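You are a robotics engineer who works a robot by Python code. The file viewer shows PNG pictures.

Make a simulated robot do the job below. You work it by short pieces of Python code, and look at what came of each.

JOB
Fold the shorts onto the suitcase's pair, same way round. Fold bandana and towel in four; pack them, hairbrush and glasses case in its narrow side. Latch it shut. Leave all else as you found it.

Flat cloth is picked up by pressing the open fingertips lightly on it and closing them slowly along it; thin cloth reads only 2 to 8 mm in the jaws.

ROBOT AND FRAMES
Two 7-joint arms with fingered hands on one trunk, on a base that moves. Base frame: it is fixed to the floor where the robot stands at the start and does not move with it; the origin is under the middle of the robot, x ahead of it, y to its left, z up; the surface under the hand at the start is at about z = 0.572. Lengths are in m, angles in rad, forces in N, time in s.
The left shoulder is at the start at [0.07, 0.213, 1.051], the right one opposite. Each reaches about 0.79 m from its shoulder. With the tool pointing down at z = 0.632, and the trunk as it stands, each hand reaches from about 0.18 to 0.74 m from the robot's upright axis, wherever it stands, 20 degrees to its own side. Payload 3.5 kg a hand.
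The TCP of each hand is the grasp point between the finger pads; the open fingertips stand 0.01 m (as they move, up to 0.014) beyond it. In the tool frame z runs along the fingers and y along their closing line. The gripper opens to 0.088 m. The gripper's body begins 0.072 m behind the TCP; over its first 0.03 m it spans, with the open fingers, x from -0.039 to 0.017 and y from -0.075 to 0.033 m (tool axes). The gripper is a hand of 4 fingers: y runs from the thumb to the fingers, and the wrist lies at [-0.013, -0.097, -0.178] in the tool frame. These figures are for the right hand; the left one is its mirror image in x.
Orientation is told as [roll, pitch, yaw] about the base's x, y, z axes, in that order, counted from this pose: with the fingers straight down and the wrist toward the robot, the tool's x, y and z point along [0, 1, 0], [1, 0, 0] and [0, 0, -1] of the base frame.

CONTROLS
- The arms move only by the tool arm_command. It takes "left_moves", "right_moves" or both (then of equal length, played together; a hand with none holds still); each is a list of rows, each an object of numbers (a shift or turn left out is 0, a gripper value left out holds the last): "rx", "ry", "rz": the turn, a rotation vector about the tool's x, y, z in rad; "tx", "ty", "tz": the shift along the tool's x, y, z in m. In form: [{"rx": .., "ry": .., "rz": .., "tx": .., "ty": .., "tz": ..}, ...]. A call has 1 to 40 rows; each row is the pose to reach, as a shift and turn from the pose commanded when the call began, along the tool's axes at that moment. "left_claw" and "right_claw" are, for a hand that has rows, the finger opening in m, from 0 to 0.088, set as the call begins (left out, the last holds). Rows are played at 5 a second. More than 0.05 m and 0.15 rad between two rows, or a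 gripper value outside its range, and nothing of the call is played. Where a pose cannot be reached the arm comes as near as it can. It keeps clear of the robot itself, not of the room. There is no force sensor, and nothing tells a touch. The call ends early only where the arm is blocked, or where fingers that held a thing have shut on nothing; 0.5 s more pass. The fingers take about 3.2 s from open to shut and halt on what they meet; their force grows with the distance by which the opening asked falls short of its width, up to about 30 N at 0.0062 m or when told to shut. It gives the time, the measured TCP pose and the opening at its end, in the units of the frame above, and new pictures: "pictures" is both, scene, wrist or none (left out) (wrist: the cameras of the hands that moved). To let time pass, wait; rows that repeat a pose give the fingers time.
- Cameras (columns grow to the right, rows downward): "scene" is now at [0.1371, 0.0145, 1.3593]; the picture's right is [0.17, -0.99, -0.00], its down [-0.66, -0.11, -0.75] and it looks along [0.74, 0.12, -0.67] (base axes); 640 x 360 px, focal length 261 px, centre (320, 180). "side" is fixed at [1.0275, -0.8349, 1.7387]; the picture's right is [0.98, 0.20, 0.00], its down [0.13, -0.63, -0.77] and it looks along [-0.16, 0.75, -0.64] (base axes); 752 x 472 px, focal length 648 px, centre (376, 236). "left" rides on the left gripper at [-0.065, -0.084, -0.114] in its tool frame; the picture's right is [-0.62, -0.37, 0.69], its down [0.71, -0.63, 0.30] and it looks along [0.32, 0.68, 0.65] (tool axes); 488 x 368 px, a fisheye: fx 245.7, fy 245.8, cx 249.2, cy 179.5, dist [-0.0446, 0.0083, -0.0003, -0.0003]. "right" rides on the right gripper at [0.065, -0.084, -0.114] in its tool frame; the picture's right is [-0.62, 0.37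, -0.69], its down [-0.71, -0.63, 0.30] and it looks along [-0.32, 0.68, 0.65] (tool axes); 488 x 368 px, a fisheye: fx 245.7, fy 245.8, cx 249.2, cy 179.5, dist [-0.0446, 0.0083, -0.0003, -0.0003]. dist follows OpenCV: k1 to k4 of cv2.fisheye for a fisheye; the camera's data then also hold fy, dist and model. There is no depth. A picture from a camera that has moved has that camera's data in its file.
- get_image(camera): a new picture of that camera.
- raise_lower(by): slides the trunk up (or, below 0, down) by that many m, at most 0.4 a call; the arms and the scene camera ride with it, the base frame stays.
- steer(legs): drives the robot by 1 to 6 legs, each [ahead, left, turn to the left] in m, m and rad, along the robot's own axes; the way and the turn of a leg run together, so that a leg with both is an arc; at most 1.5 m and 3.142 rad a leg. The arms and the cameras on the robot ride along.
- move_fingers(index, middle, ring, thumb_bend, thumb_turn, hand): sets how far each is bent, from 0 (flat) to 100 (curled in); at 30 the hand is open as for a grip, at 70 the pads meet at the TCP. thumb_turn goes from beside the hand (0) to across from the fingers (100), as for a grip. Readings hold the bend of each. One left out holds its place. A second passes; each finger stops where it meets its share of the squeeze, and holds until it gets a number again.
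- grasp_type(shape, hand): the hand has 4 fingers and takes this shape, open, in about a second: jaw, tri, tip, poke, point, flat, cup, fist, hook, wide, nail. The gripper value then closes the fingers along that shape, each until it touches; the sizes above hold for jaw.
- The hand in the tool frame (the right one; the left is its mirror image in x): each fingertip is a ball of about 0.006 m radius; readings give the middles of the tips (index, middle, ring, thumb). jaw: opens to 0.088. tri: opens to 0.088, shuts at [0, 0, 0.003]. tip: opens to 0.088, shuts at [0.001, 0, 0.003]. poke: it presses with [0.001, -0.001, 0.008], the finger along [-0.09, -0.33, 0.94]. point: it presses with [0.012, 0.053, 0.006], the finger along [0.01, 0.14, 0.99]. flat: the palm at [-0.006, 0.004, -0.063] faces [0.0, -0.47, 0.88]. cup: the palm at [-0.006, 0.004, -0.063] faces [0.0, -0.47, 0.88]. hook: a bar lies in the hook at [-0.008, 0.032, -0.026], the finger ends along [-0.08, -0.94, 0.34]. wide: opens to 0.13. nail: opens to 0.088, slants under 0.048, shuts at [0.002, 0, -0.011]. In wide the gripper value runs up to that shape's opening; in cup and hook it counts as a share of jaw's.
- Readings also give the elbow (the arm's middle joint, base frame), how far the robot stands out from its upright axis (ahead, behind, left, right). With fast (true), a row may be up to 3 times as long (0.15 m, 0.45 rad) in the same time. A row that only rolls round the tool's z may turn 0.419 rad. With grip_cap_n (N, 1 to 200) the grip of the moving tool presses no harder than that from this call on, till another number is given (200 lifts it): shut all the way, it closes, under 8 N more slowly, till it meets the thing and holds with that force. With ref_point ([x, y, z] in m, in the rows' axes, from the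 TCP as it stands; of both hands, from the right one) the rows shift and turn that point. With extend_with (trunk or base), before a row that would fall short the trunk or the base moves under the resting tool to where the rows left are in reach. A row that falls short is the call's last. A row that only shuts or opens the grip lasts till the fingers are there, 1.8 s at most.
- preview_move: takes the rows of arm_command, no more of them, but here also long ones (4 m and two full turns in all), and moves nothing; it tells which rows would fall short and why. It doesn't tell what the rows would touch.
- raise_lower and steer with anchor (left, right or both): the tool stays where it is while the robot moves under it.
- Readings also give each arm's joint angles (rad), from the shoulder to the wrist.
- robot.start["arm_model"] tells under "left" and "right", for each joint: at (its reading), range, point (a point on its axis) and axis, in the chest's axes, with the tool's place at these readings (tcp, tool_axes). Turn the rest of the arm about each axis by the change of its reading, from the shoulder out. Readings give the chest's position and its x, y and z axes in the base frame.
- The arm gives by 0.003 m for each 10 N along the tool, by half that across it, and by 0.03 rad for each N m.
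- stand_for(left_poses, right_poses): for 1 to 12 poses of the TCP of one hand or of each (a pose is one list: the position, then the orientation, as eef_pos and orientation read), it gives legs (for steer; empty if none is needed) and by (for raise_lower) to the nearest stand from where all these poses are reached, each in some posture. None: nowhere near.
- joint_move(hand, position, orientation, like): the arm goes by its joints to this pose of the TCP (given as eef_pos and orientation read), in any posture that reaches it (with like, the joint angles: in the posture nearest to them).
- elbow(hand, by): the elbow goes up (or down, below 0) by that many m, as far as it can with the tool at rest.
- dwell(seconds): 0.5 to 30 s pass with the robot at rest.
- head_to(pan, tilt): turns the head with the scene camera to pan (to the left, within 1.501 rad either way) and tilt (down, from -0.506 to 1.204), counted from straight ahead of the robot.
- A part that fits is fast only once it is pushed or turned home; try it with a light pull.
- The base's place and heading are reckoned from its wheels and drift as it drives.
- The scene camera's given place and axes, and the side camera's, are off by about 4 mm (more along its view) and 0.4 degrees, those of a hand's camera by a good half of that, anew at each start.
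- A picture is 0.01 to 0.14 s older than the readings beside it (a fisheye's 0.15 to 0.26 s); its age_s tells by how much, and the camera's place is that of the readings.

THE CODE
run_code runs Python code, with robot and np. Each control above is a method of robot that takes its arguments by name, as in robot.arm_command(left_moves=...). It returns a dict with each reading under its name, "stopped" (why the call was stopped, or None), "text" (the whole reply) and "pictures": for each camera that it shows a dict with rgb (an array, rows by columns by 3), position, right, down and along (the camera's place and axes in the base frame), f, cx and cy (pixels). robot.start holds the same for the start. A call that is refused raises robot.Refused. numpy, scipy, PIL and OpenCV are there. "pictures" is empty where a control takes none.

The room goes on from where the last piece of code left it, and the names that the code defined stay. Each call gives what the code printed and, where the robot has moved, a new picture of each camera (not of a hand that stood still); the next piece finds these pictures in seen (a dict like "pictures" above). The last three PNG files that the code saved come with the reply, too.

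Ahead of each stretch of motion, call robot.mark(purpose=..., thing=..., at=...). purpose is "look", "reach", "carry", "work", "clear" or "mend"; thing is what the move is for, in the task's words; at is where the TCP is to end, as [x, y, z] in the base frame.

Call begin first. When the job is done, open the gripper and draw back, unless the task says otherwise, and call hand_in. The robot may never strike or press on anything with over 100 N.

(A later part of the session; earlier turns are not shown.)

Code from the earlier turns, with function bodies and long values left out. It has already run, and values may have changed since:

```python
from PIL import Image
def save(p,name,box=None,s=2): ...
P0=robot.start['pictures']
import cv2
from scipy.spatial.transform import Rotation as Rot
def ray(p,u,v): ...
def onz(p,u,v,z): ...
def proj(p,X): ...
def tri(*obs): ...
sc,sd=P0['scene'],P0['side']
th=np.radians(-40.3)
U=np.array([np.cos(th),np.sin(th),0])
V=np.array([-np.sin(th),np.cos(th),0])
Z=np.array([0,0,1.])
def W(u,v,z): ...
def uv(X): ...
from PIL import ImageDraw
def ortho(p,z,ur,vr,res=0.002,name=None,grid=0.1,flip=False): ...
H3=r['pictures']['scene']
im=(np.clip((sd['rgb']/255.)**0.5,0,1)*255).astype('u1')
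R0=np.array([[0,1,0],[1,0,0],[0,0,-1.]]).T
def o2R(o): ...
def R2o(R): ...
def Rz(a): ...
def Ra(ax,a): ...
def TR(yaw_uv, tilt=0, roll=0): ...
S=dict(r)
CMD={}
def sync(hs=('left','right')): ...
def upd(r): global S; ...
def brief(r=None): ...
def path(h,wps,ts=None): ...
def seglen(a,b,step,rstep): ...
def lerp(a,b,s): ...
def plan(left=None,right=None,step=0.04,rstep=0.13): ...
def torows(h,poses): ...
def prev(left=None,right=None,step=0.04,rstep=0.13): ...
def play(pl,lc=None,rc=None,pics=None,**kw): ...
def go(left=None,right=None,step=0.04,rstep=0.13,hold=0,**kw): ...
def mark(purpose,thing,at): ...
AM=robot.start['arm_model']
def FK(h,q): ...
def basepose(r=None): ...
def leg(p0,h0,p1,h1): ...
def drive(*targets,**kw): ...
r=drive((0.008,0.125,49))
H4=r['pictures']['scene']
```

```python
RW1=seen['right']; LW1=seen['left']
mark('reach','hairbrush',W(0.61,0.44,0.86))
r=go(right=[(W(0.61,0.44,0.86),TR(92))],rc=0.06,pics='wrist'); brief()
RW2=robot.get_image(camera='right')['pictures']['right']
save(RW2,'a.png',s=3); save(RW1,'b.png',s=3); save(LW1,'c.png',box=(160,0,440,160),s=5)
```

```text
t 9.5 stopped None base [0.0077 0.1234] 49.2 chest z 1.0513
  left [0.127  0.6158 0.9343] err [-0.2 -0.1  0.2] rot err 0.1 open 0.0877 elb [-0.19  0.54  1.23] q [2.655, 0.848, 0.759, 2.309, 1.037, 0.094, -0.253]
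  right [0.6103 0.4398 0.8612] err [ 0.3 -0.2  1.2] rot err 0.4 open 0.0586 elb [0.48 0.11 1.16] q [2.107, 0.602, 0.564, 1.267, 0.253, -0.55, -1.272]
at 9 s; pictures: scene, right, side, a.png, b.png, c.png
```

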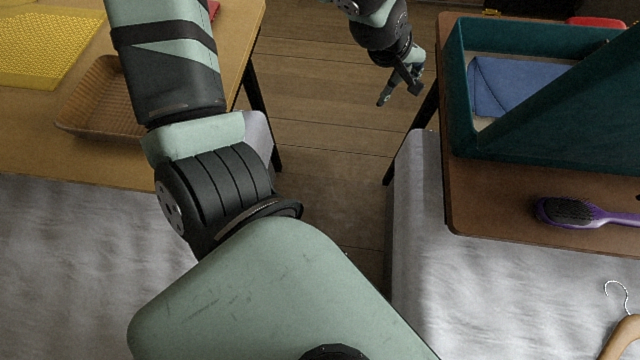

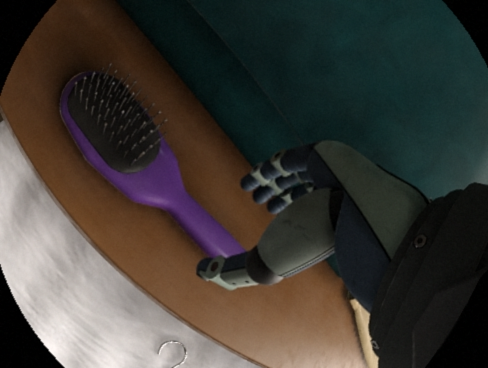

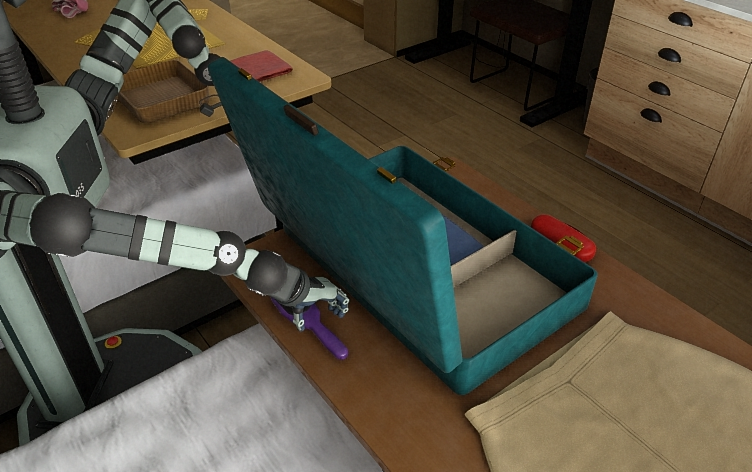

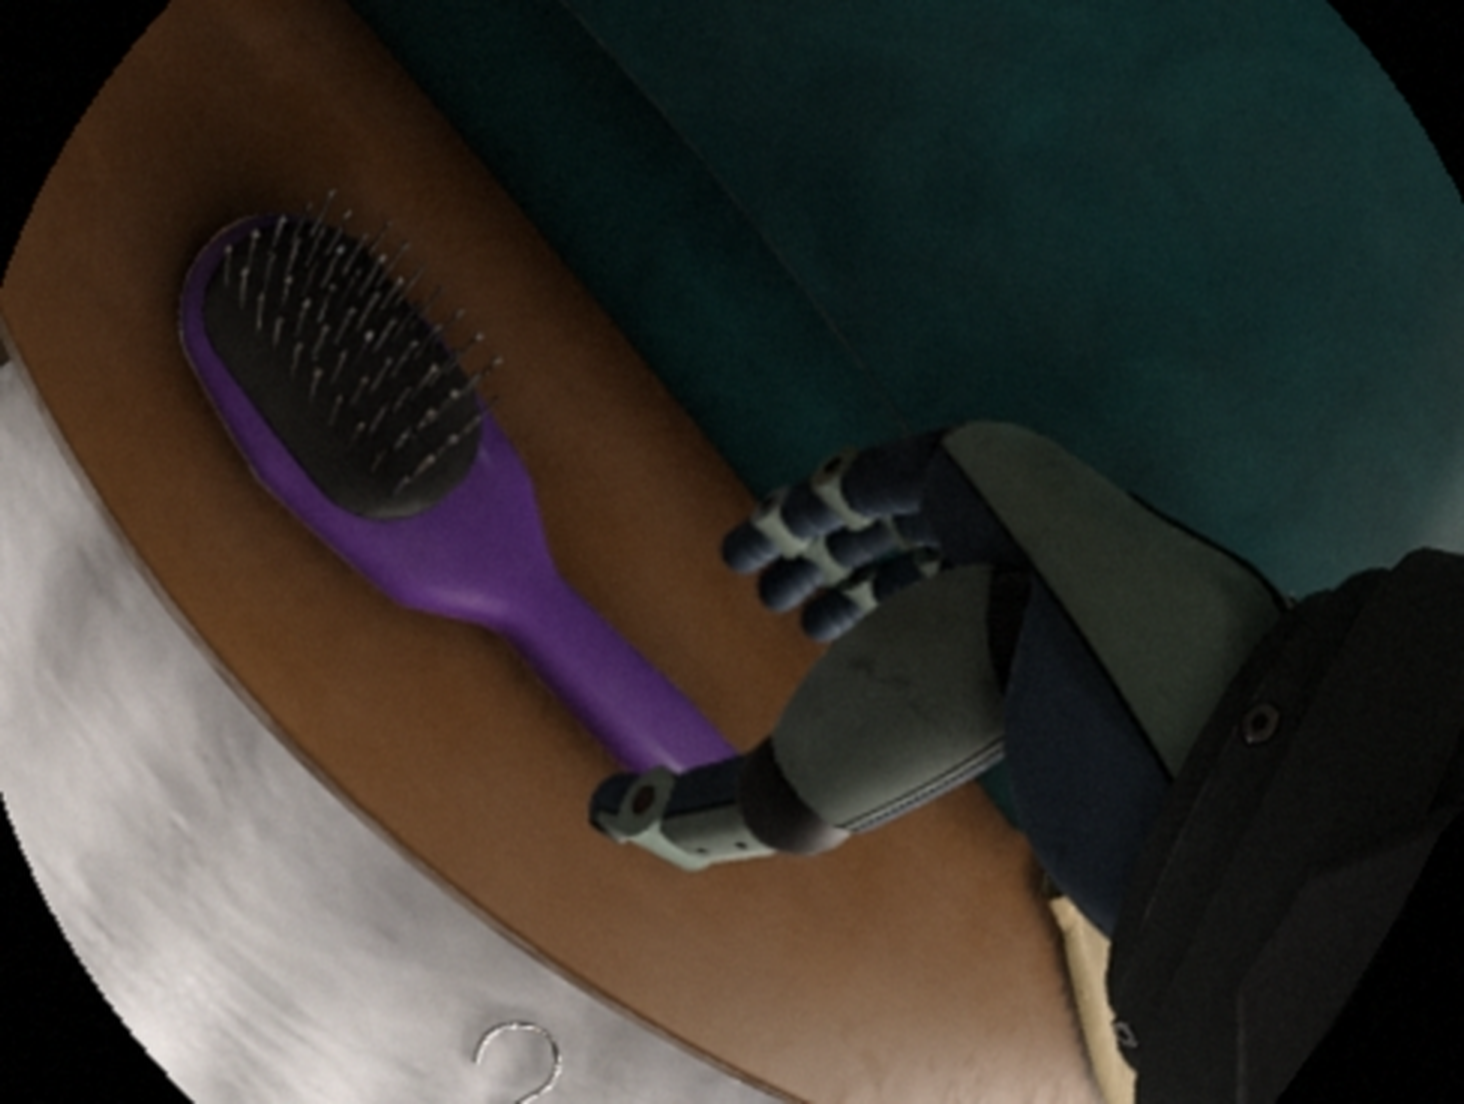

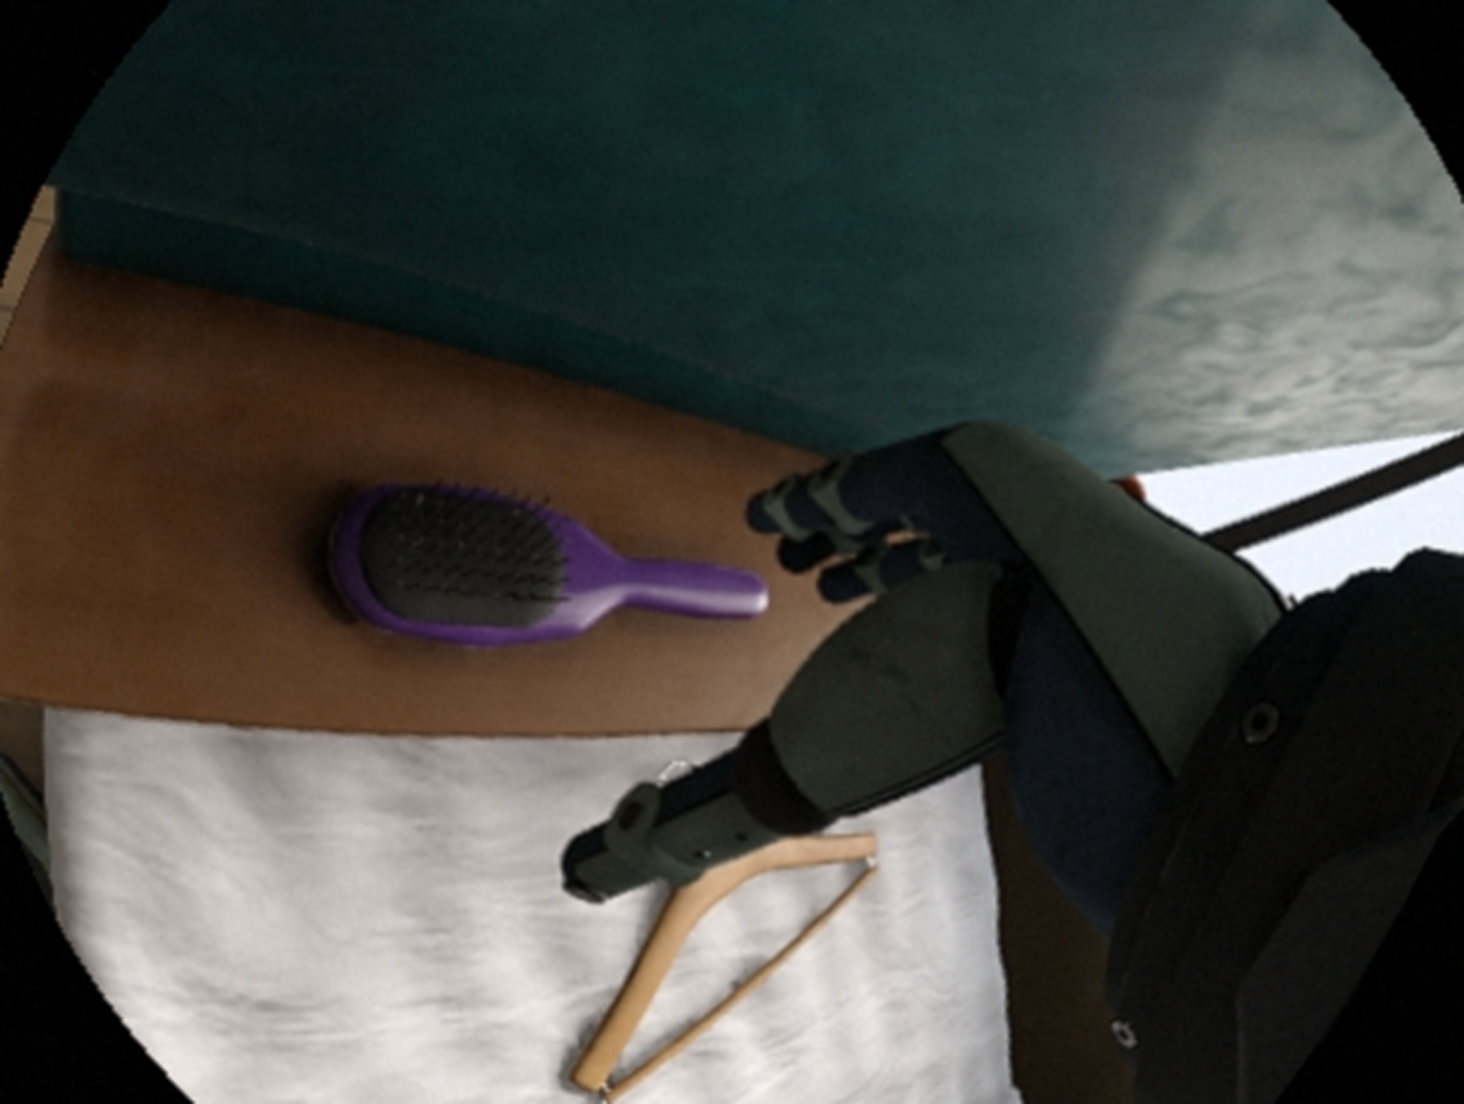

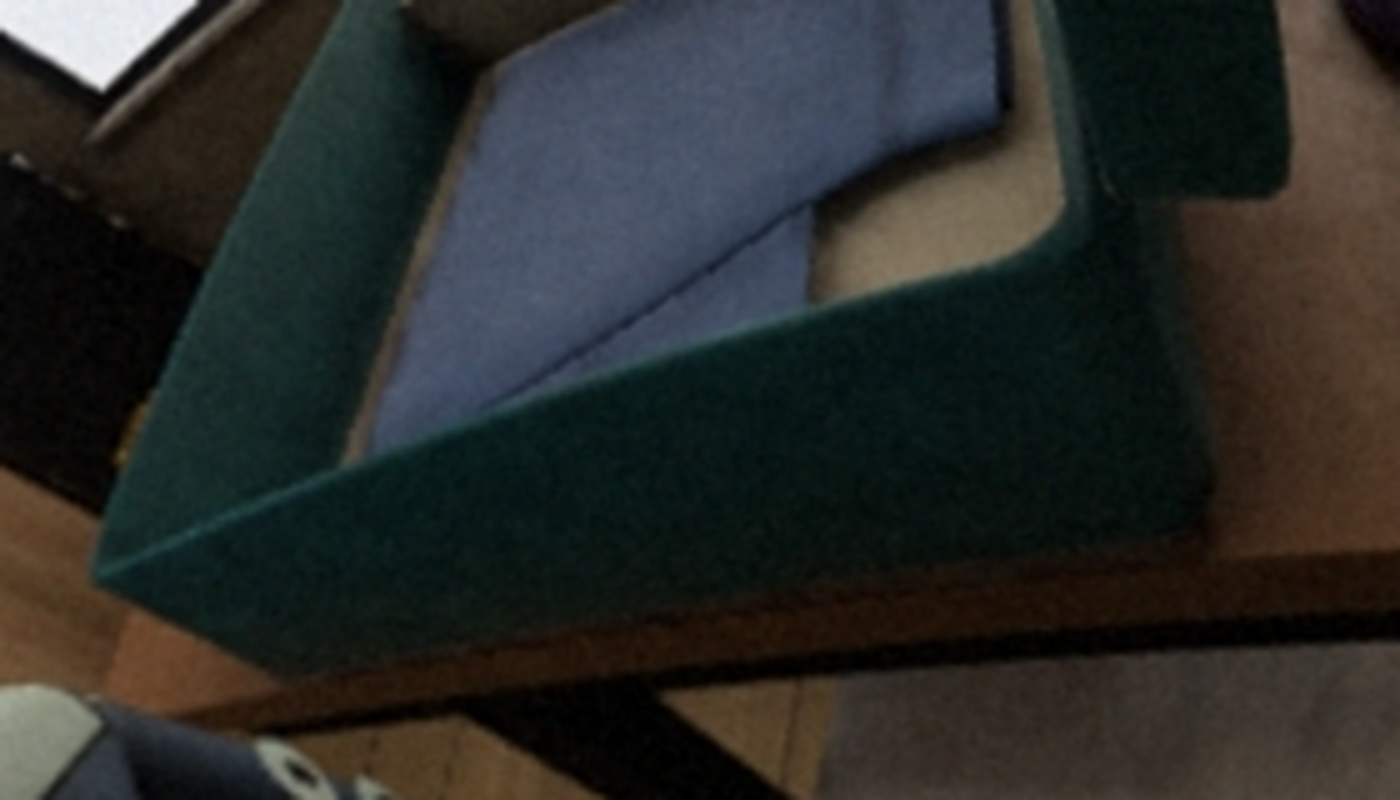

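```python
R0w=P0['right']
print('pad end',*[uv(x) if i==0 else x for i,x in enumerate(tri((RW2,447/3,500/3),(RW1,568/3,578/3),(R0w,70+640/8,20+300/8)))])
print('shoulder near',*[uv(x) if i==0 else x for i,x in enumerate(tri((RW2,403/3,603/3),(RW1,577/3,636/3),(R0w,70+690/8,20+432/8)))])
print('neck near',*[uv(x) if i==0 else x for i,x in enumerate(tri((RW2,503/3,633/3),(RW1,620/3,607/3),(R0w,70+790/8,20+412/8)))])
for z in (0.785,0.795,0.805):
    print(z,'table edge',[uv(onz(p,a,b,z))[1].round(4) for p,a,b in [(RW2,230/3,680/3),(RW2,500/3,928/3),(RW1,400/3,733/3),(H4,1300/2.4,585/2.4)]],'case foot',[uv(onz(p,a,b,z))[1].round(4) for p,a,b in [(RW2,560/3,262/3),(RW1,450/3,352/3),(H4,1300/2.4,400/2.4)]])
def side_by_side(ims,name):
    w=sum(i.width for i in ims);h=max(i.height for i in ims);o=Image.new('RGB',(w,h));x=0
    for i in ims:o.paste(i,(x,0));x+=i.width
    o.save(name)
def stack(ims,name):
    h=sum(i.height for i in ims);w=max(i.width for i in ims);o=Image.new('RGB',(w,h));y=0
    for i in ims:o.paste(i,(0,y));y+=i.height
    o.save(name)
stack([ortho(p,0.808,(0.42,0.74),(0.40,0.51),0.0004,grid=0.02) for p in (RW2,RW1,R0w,sd)],'a.png')
```

```text
pad end [0.545  0.4486 0.817 ] [0.0026 0.0014 0.0038]
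shoulder near [0.5571 0.4257 0.8063] [0.0014 0.0016 0.0016]
neck near [0.5824 0.4412 0.804 ] [0.0002 0.0009 0.0008]
0.785 table edge [np.float64(0.3824), np.float64(0.382), np.float64(0.3843), np.float64(0.3862)] case foot [np.float64(0.5727), np.float64(0.5665), np.float64(0.57)]
0.795 table edge [np.float64(0.3809), np.float64(0.3805), np.float64(0.3835), np.float64(0.3832)] case foot [np.float64(0.5611), np.float64(0.5594), np.float64(0.5636)]
0.805 table edge [np.float64(0.3793), np.float64(0.379), np.float64(0.3827), np.float64(0.3803)] case foot [np.float64(0.5495), np.float64(0.5523), np.float64(0.5573)]
at 9 s; pictures: a.png
```

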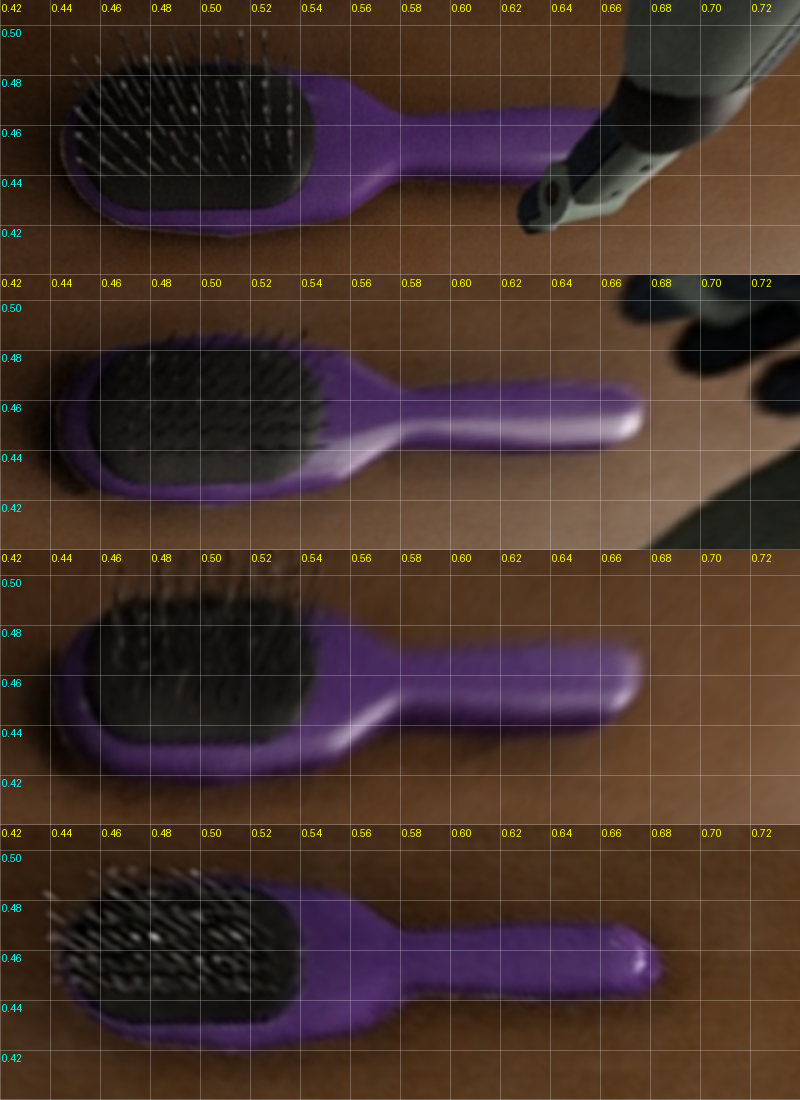

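```python
mark('reach','hairbrush',W(0.594,0.452,0.810))
go(right=[(W(0.594,0.452,0.835),TR(91)),(W(0.594,0.452,0.810),TR(91))],step=[0.03,0.013]); brief()
go(right=[CMD['right']],rc=0.0,grip_cap_n=22); brief()
print(S['right_fingertips'],S['right_bend'])
RW3=robot.get_image(camera='right')['pictures']['right']; save(RW3,'a.png',s=3)
```

```text
t 11.4 stopped None base [0.0077 0.1234] 49.2 chest z 1.0512
  left [0.1275 0.6164 0.9339] err [ 0.3  0.4 -0.2] rot err 0.0 open 0.0877 elb [-0.19  0.54  1.23] q [2.653, 0.848, 0.759, 2.309, 1.037, 0.094, -0.253]
  right [0.5934 0.4516 0.811 ] err [-0.6 -0.4  1. ] rot err 0.2 open 0.0586 elb [0.49 0.13 1.14] q [2.005, 0.578, 0.578, 1.297, 0.202, -0.428, -1.244]
t 13.9 stopped None base [0.0077 0.1234] 49.2 chest z 1.0512
  left [0.1277 0.6164 0.9337] err [ 0.5  0.5 -0.4] rot err 0.0 open 0.0877 elb [-0.19  0.54  1.23] q [2.653, 0.848, 0.759, 2.309, 1.037, 0.094, -0.253]
  right [0.5935 0.4518 0.8109] err [-0.5 -0.2  0.9] rot err 0.2 open 0.0143 elb [0.49 0.13 1.14] q [2.004, 0.578, 0.578, 1.295, 0.202, -0.428, -1.244]
[[0.0059, 0.0123, 0.0036], [-0.0084, 0.0119, 0.0026], [-0.0225, 0.0123, -0.0004], [0.0022, -0.0179, 0.0028]] [63.0, 64.0, 65.0, 58.0, 100.0]
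at 14 s; pictures: scene, right, side, a.png
```

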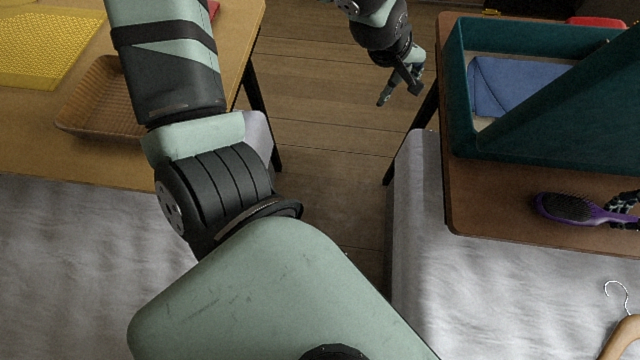

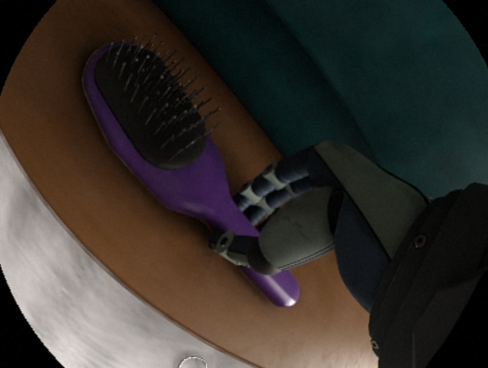

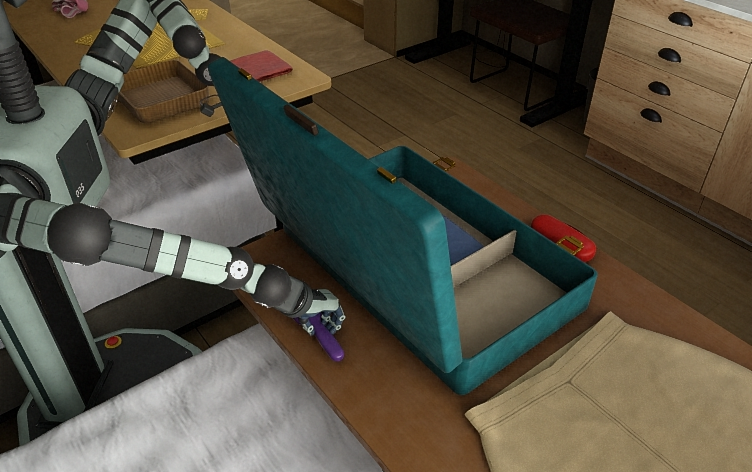

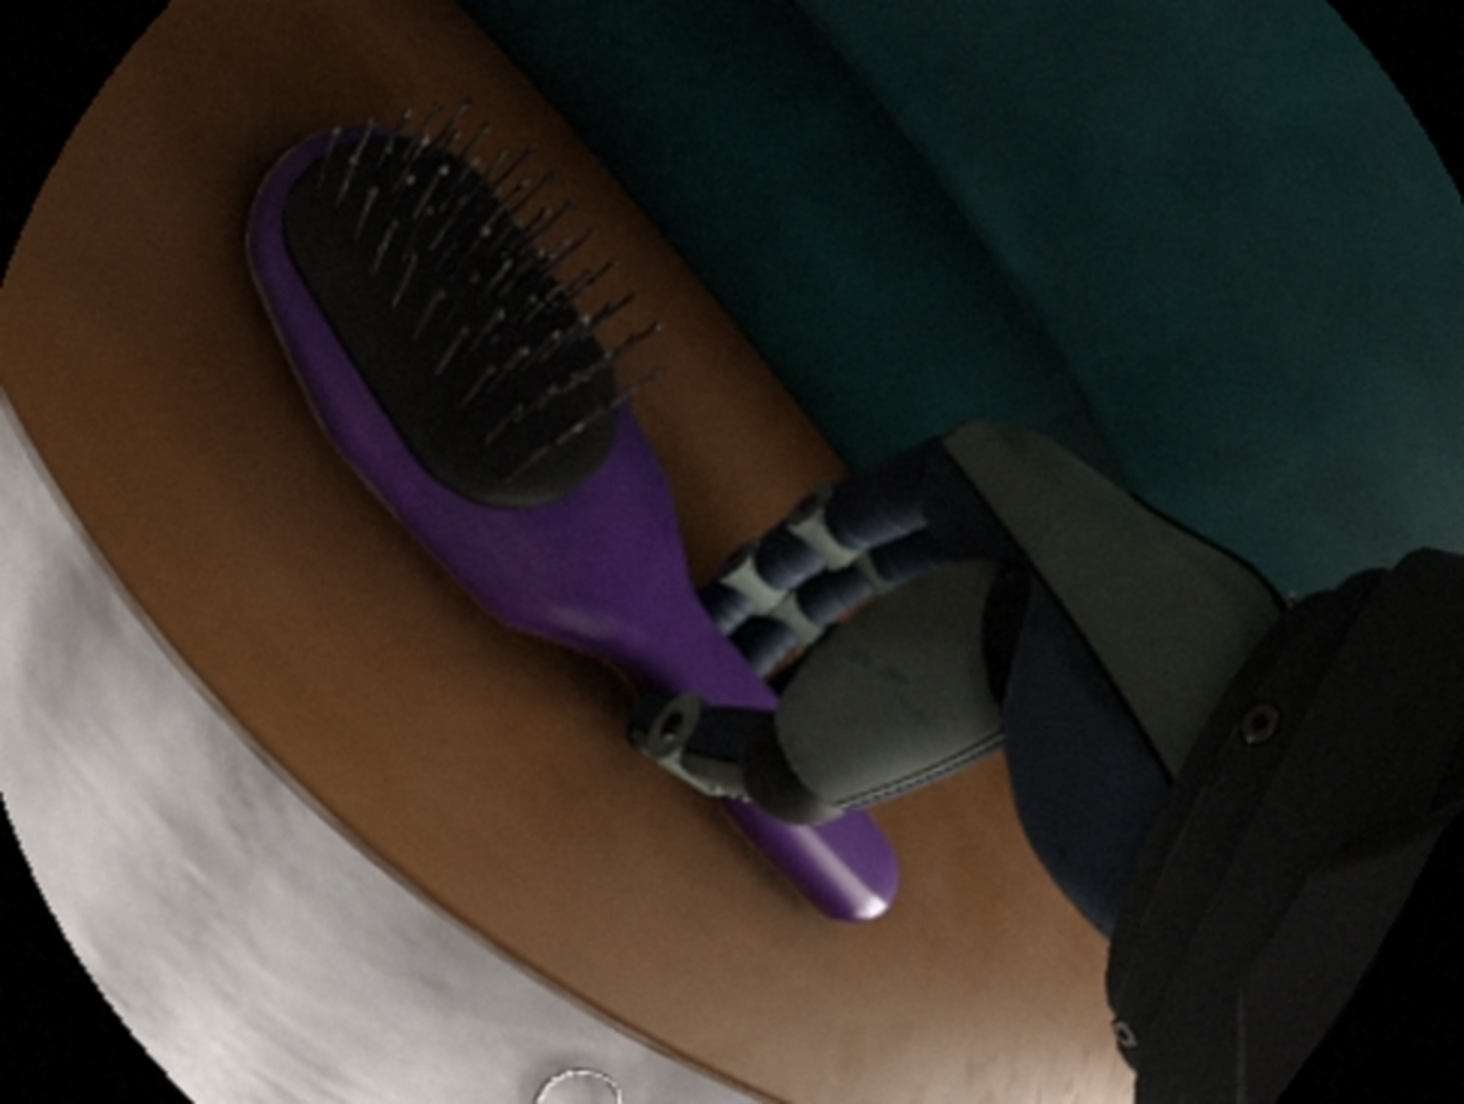

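```python
mark('carry','hairbrush',W(0.54,0.36,0.88))
go(right=[(W(0.59,0.44,0.84),TR(91)),(W(0.54,0.36,0.88),TR(80))],step=[0.015,0.03]); brief()
print(S['right_fingertips'],S['right_bend'])
prev(right=[(W(0.47,0.25,1.0),TR(60,10)),(W(0.46,0.24,1.12),TR(50,25))])
```

```text
t 15.9 stopped None base [0.0077 0.1234] 49.2 chest z 1.052
  left [0.1284 0.6171 0.9335] err [ 1.2  1.1 -0.6] rot err 0.0 open 0.0877 elb [-0.19  0.54  1.23] q [2.649, 0.846, 0.757, 2.306, 1.033, 0.098, -0.255]
  right [0.5399 0.3598 0.8808] err [-0.1 -0.2  0.8] rot err 0.3 open 0.0139 elb [0.47 0.01 1.2 ] q [2.47, 0.862, 0.494, 1.897, 0.473, -0.161, -1.098]
[[0.0067, 0.0109, 0.0032], [-0.0102, 0.0116, 0.0023], [-0.0226, 0.0129, 0.0007], [-0.0027, -0.0181, 0.0011]] [66.0, 64.0, 63.0, 60.0, 100.0]
right hand would fall short: row 8, 9 (row 8: joint 1, 4, 5 at its end (1 is at the shoulder); short by 0.005 m and 0.017 rad; another posture of the arm reaches the last pose; with extend_with the robot looks for a place from which the rows are in reach)
right fingertips at the last pose, as now bent (base frame): [[0.515, -0.106, 1.123], [0.519, -0.122, 1.123], [0.521, -0.135, 1.125], [0.489, -0.119, 1.111]]
at 16 s; pictures: scene, right, side
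```

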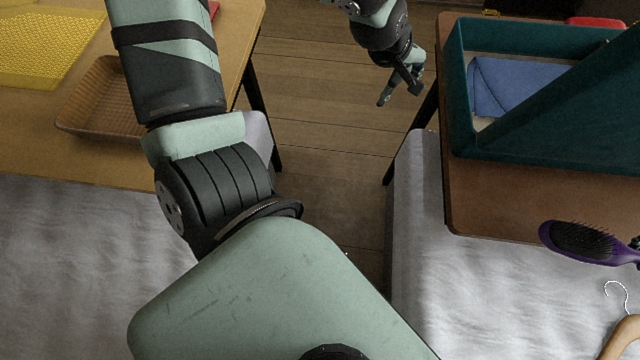

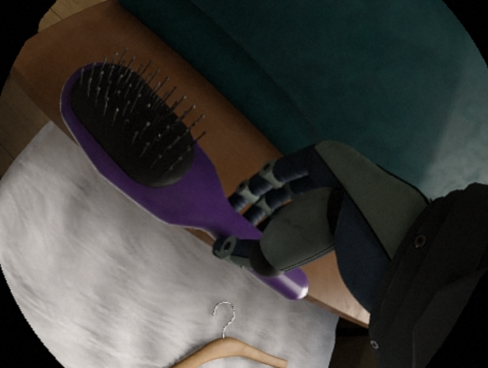

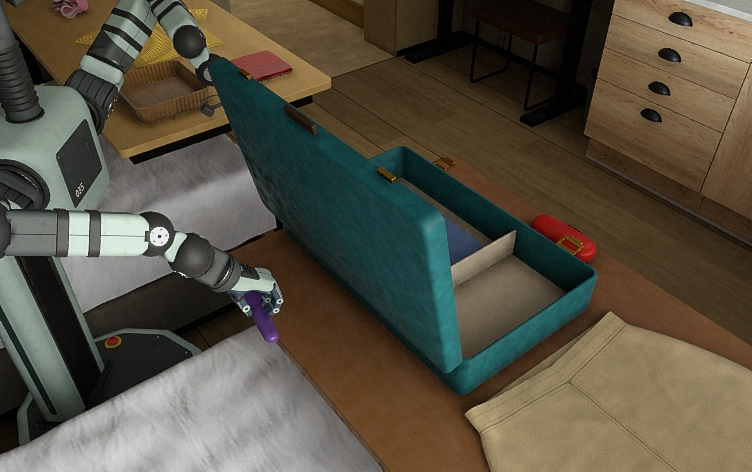

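```python
for tl,u in ((35,0.52),(40,0.54),(45,0.52)):
    print(tl,u); prev(right=[(W(0.52,0.27,0.98),TR(60,15)),(W(u,0.24,1.12),TR(45,tl))])
```

```text
35 0.52
every row is in reach
right fingertips at the last pose, as now bent (base frame): [[0.561, -0.145, 1.125], [0.563, -0.162, 1.125], [0.564, -0.175, 1.127], [0.537, -0.156, 1.108]]
40 0.54
every row is in reach
right fingertips at the last pose, as now bent (base frame): [[0.576, -0.158, 1.125], [0.578, -0.175, 1.126], [0.579, -0.188, 1.128], [0.553, -0.169, 1.107]]
45 0.52
right hand would fall short: row 8, 9 (row 8: joint 4 at its end (1 is at the shoulder); short by 0.018 m and 0.087 rad; the last pose is in reach with the trunk moved by -0.05 m; with extend_with the robot looks for a place from which the rows are in reach)
right fingertips at the last pose, as now bent (base frame): [[0.56, -0.145, 1.126], [0.562, -0.162, 1.127], [0.563, -0.175, 1.129], [0.539, -0.156, 1.106]]
at 16 s; pictures: scene, side
```

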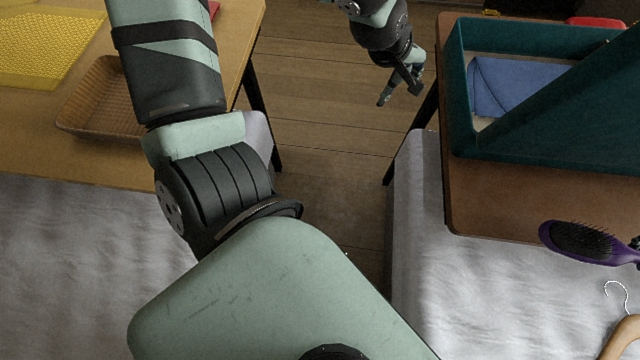

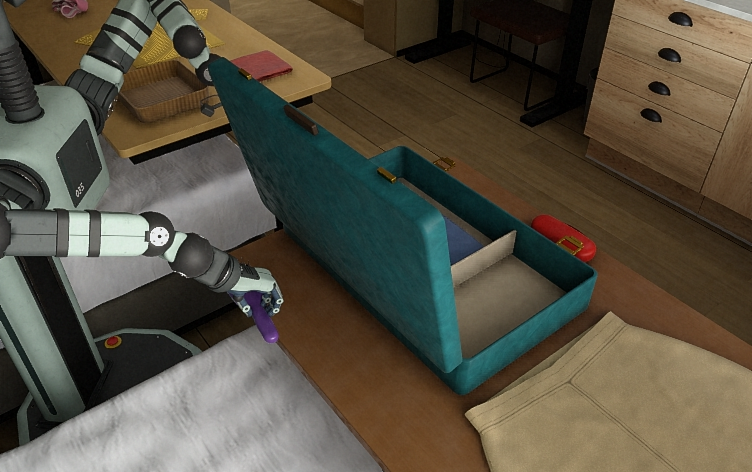

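```python
mark('carry','hairbrush',W(0.52,0.24,1.33))
go(right=[(W(0.52,0.27,0.98),TR(60,15)),(W(0.52,0.24,1.12),TR(45,35))]); brief()
r=upd(robot.raise_lower(by=0.21)); sync(); brief(); print(r['stands out'], r['trunk travel left (down, up)'])
```

```text
t 18.2 stopped None base [0.0077 0.1234] 49.2 chest z 1.0503
  left [0.1284 0.6163 0.9337] err [ 1.2  0.4 -0.4] rot err 0.0 open 0.0877 elb [-0.19  0.54  1.23] q [2.651, 0.845, 0.759, 2.302, 1.035, 0.093, -0.257]
  right [0.5215 0.2413 1.1205] err [1.5 1.3 0.5] rot err 0.6 open 0.013 elb [ 0.45 -0.12  1.14] q [2.972, 1.356, 1.208, 2.438, 1.457, 0.178, -0.48]
t 21.3 stopped None base [0.0077 0.1234] 49.2 chest z 1.2614
  left [0.1285 0.6166 1.1432] err [0. 0. 0.] rot err 0.0 open 0.0877 elb [-0.19  0.54  1.44] q [2.649, 0.845, 0.756, 2.304, 1.031, 0.096, -0.257]
  right [0.5216 0.2419 1.3295] err [0. 0. 0.] rot err 0.0 open 0.0133 elb [ 0.45 -0.12  1.35] q [2.967, 1.354, 1.208, 2.445, 1.461, 0.183, -0.468]
[0.51, 0.26, 0.5, 0.56] [-0.825, 0.015]
at 21 s; pictures: scene, right, left, side
```

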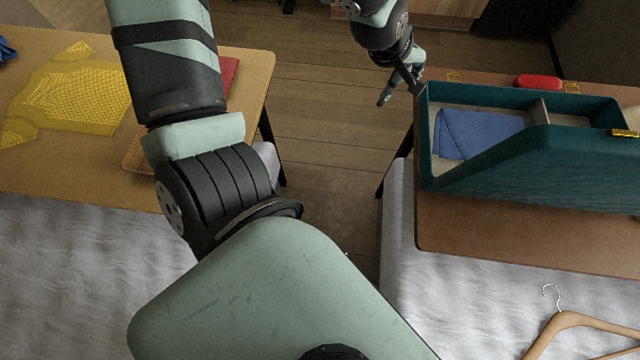

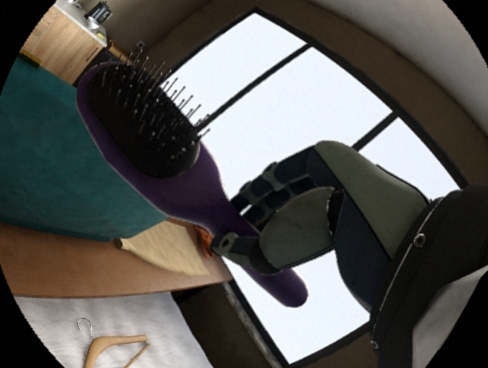

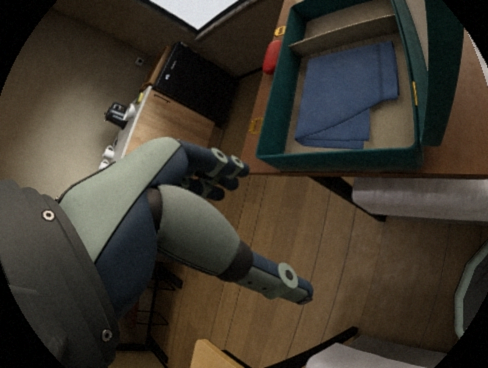

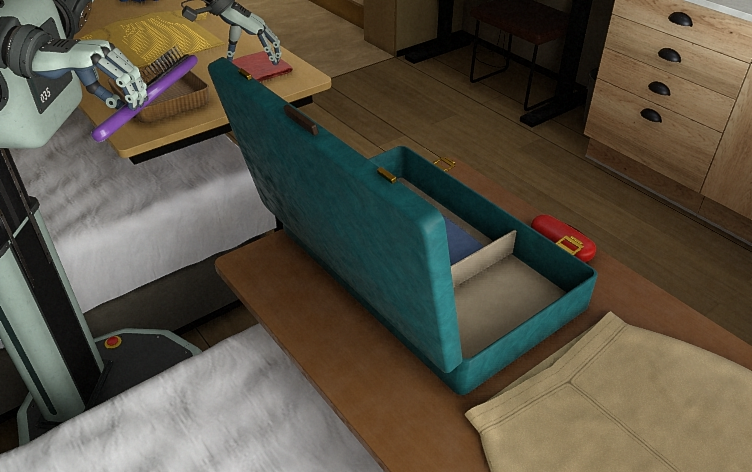

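```python
LW2=seen['left']; H5=seen['scene']
mark('carry','hairbrush',W(-0.2,0.6,1.33))
r=drive((0.008,0.125,150))
r=upd(robot.head_to(pan=-0.55,tilt=0.85)); H6=r['pictures']['scene']; save(H6,'a.png',s=2.4)
ortho(H6,0.797,(-1.7,0.6),(0.1,1.3),0.002,'b.png')
ortho(LW2,0.805,(0.25,1.0),(0.5,1.1),0.0007,'c.png',grid=0.05)
```

```text
[[ 0.002 -0.001  1.76 ]]
t 26.0 stopped None base [0.0108 0.1292] 146.4 chest z 1.2614
  left [-0.4912  0.1871  1.1441] err [0. 0. 0.] rot err 0.0 open 0.0877 elb [-0.38 -0.12  1.44] q [2.651, 0.845, 0.756, 2.304, 1.031, 0.094, -0.257]
  right [-0.1671  0.6232  1.3304] err [0. 0. 0.] rot err 0.0 open 0.0133 elb [0.2  0.59 1.35] q [2.969, 1.356, 1.21, 2.445, 1.463, 0.182, -0.468]
at 28 s; pictures: scene, right, left, side, a.png, b.png, c.png
```

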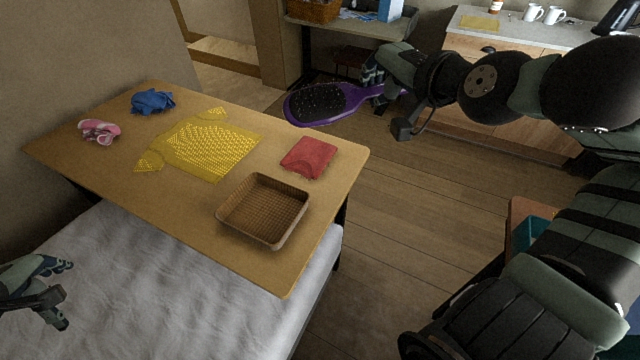

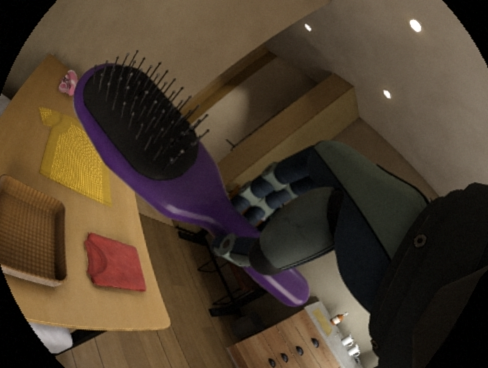

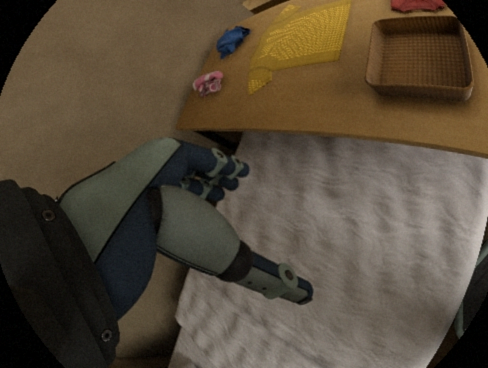

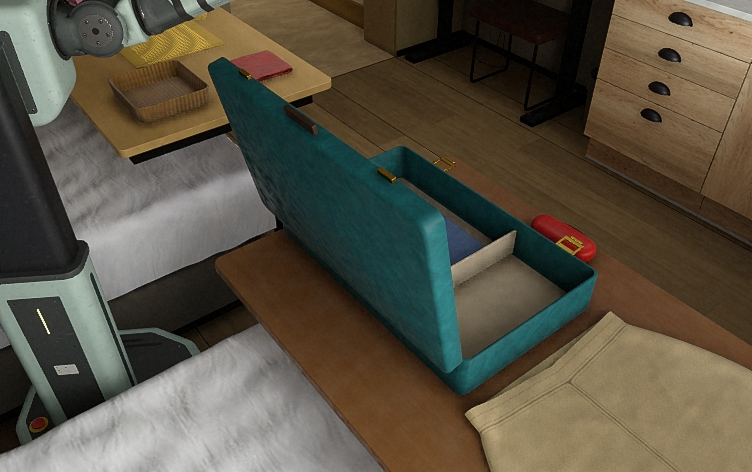

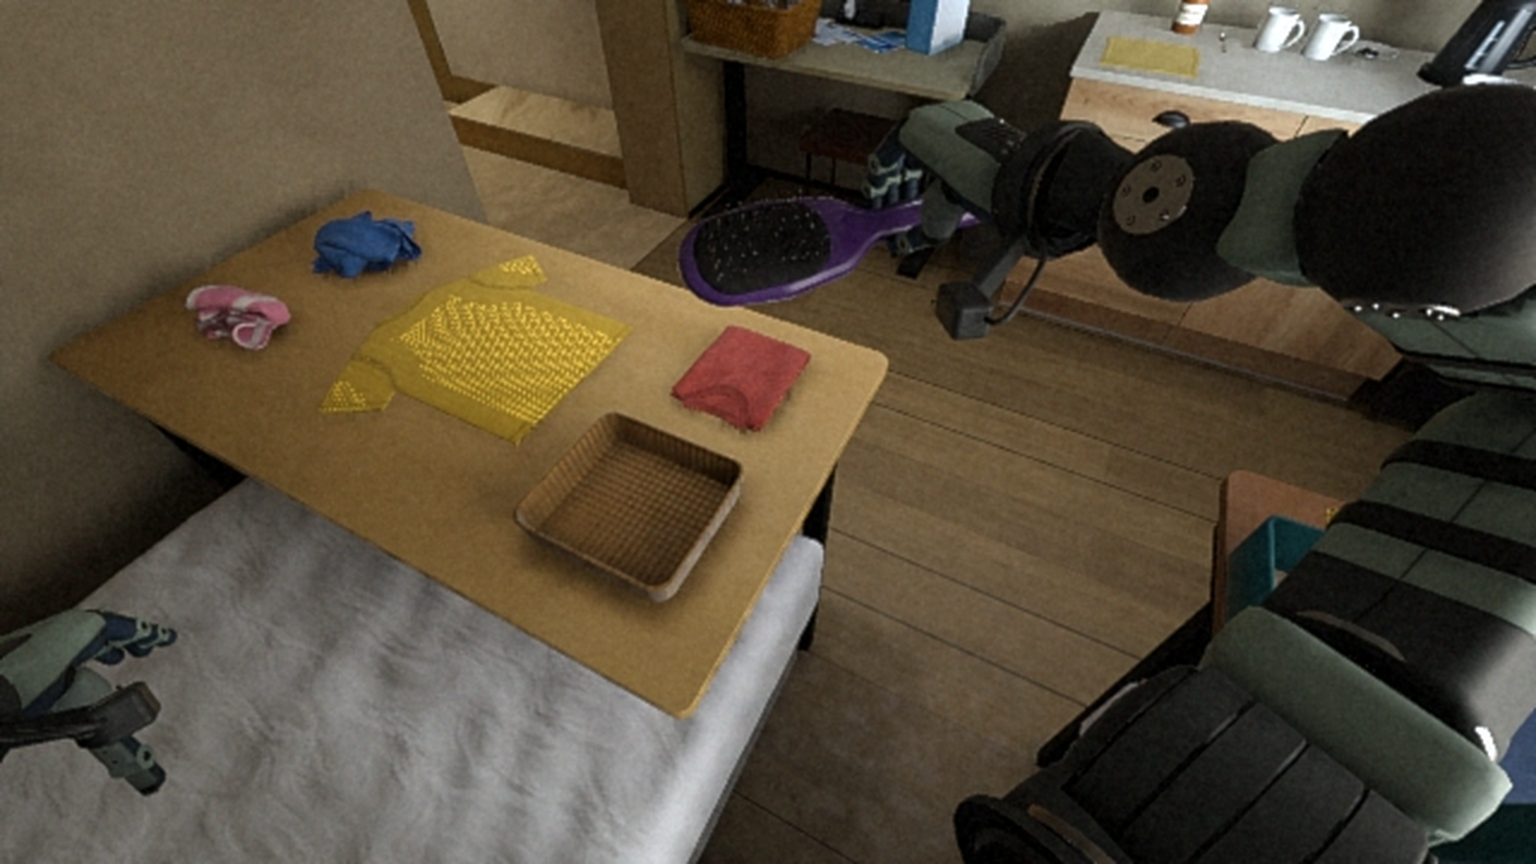

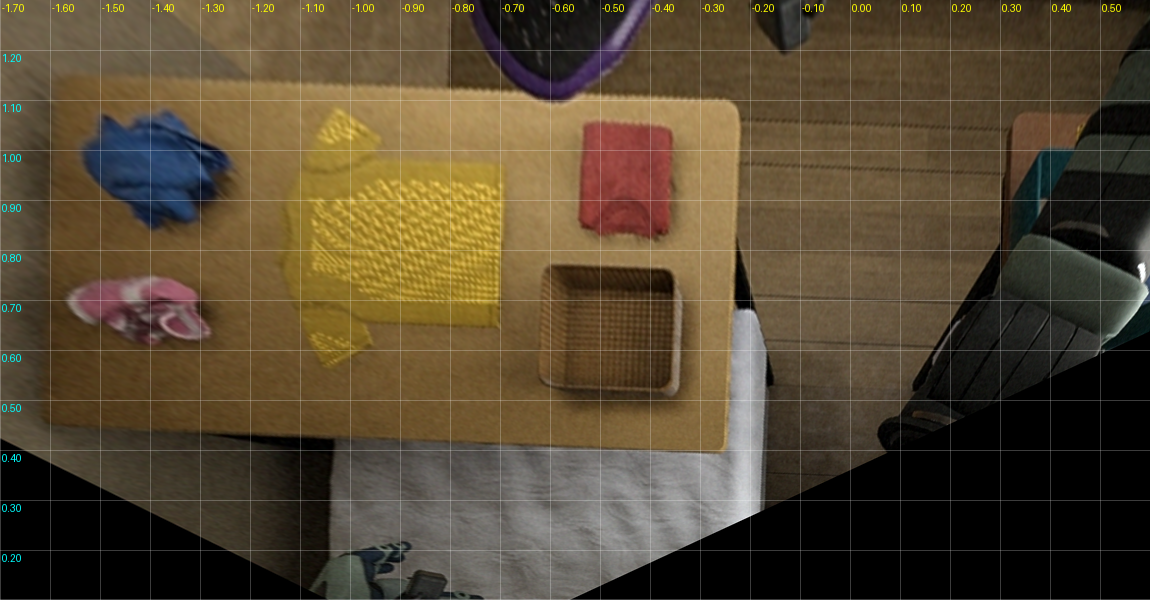

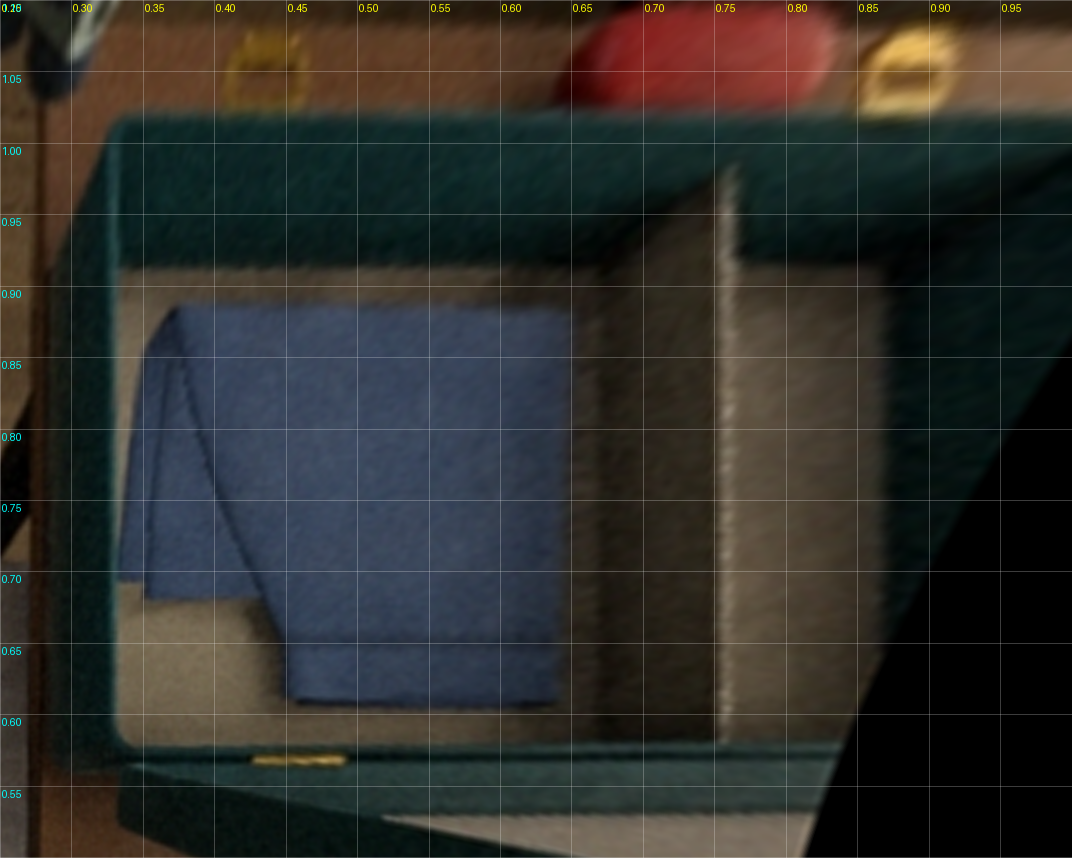

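```python
O=np.zeros(3)
def W(u,v,z): return O+u*U+v*V+z*Z
def uv(X): X=np.array(X)-O; return np.array([X@U,X@V,X[2]])
def duv(d): return np.array([d@U,d@V,d[2]])
def reframe(seen_uv,true_uv):
    global O,U,V,th
    A=np.array(true_uv,float);B=np.array([W(a,b,0)[:2] for a,b in seen_uv])
    a=A-A.mean(0);b=B-B.mean(0);t=np.arctan2((a[:,0]*b[:,1]-a[:,1]*b[:,0]).sum(),(a*b).sum())
    print('dth',np.degrees(t-th)); th=t
    U=np.array([np.cos(th),np.sin(th),0]);V=np.array([-np.sin(th),np.cos(th),0])
    O=np.r_[B.mean(0)-Rz(t)[:2,:2]@A.mean(0),0]
    print('res',np.array([uv(np.r_[x,0])[:2] for x in B])-A)
def ortho(p,z,ur,vr,res=0.002,name=None,grid=0.1,flip=False,gamma=1.0):
    us=np.arange(ur[0],ur[1],res);vs=np.arange(vr[1],vr[0],-res)
    if flip: us=us[::-1]; vs=vs[::-1]
    uu,vv=np.meshgrid(us,vs);X=O+uu.reshape(-1,1)*U+vv.reshape(-1,1)*V+z*Z
    px=proj(p,X); bad=((X-p['position'])@np.array(p['along']))<0.02; px[bad]=-10
    im=cv2.remap(p['rgb'],px[:,0].reshape(uu.shape).astype('f4'),px[:,1].reshape(uu.shape).astype('f4'),cv2.INTER_CUBIC)
    if gamma!=1: im=((im/255.)**gamma*255).astype('u1')
    I=Image.fromarray(im)
    if grid:
        d=ImageDraw.Draw(I,'RGBA')
        for g in np.arange(np.ceil(ur[0]/grid-1e-6)*grid,ur[1],grid):
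            x=np.argmin(abs(us-g)); d.line([(x,0),(x,I.height)],fill=(255,255,255,55)); d.text((x+2,2),'%.2f'%g,fill=(255,255,0,255))
        for g in np.arange(np.ceil(vr[0]/grid-1e-6)*grid,vr[1],grid):
            y=np.argmin(abs(vs-g)); d.line([(0,y),(I.width,y)],fill=(255,255,255,55)); d.text((2,y+2),'%.2f'%g,fill=(0,255,255,255))
    if name: I.save(name)
    return I
def brief(r=None):
    r=r or S
    print('t',r['t'],'stopped',r['stopped'],'base',uv(list(r['robot x, y, heading'][:2])+[0])[:2],round(np.degrees(r['robot x, y, heading'][2]-th)%360,1),'chest z',r['chest position'][2])
    for h in ('left','right'):
        p=np.array(r[h+'_eef_pos']);R=o2R(r[h+'_orientation'])
        print(' ',h,uv(p),'err',(duv(p-CMD[h][0])*1000).round(1),'rot err',round(np.degrees(Rot.from_matrix(R@CMD[h][1].T).magnitude()),1),'open',r[h+'_opening'],'elb',uv(r[h+'_elbow']).round(2),'q',r[h+'_joint angles'])
reframe([(-0.252,0.398),(-0.222,1.098),(-1.615,0.456),(-1.59,1.152),(0.315,1.075)],[(-0.255,0.385),(-0.255,1.087),(-1.62,0.385),(-1.62,1.087),(0.272,1.087)])
brief()
mark('carry','hairbrush',W(-0.18,1.15,1.33))
r=drive((0.006,0.62,150)); H7=r['pictures']['scene']
ortho(H7,0.797,(-1.7,0.6),(0.1,1.5),0.002,'b.png')
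```

```text
dth -2.4141556135609954
res [[-0.0017  0.0015]
 [-0.0012  0.0002]
 [-0.001   0.002 ]
 [-0.0053 -0.0035]
 [ 0.0092 -0.0002]]
t 27.9 stopped None base [0.0172 0.129 ] 148.8 chest z 1.2613
  left [-0.487   0.1658  1.1439] err [-0.2  0.1 -0.2] rot err 0.0 open 0.0877 elb [-0.36 -0.13  1.44] q [2.651, 0.845, 0.756, 2.304, 1.031, 0.094, -0.257]
  right [-0.1817  0.6152  1.3303] err [-0.3  0.2 -0.1] rot err 0.0 open 0.0133 elb [0.19 0.6  1.35] q [2.969, 1.356, 1.21, 2.445, 1.463, 0.182, -0.468]
[[ 0.26  -0.417  0.021]]
t 31.0 stopped None base [-0.0007  0.609 ] 150.3 chest z 1.2616
  left [-0.5016  0.6314  1.1442] err [0. 0. 0.] rot err 0.0 open 0.0877 elb [-0.37  0.34  1.44] q [2.653, 0.846, 0.756, 2.306, 1.033, 0.094, -0.255]
  right [-0.2071  1.088   1.3317] err [0. 0. 0.] rot err 0.0 open 0.0133 elb [0.17 1.09 1.35] q [2.971, 1.356, 1.211, 2.447, 1.463, 0.18, -0.468]
at 31 s; pictures: scene, right, left, side, b.png
```

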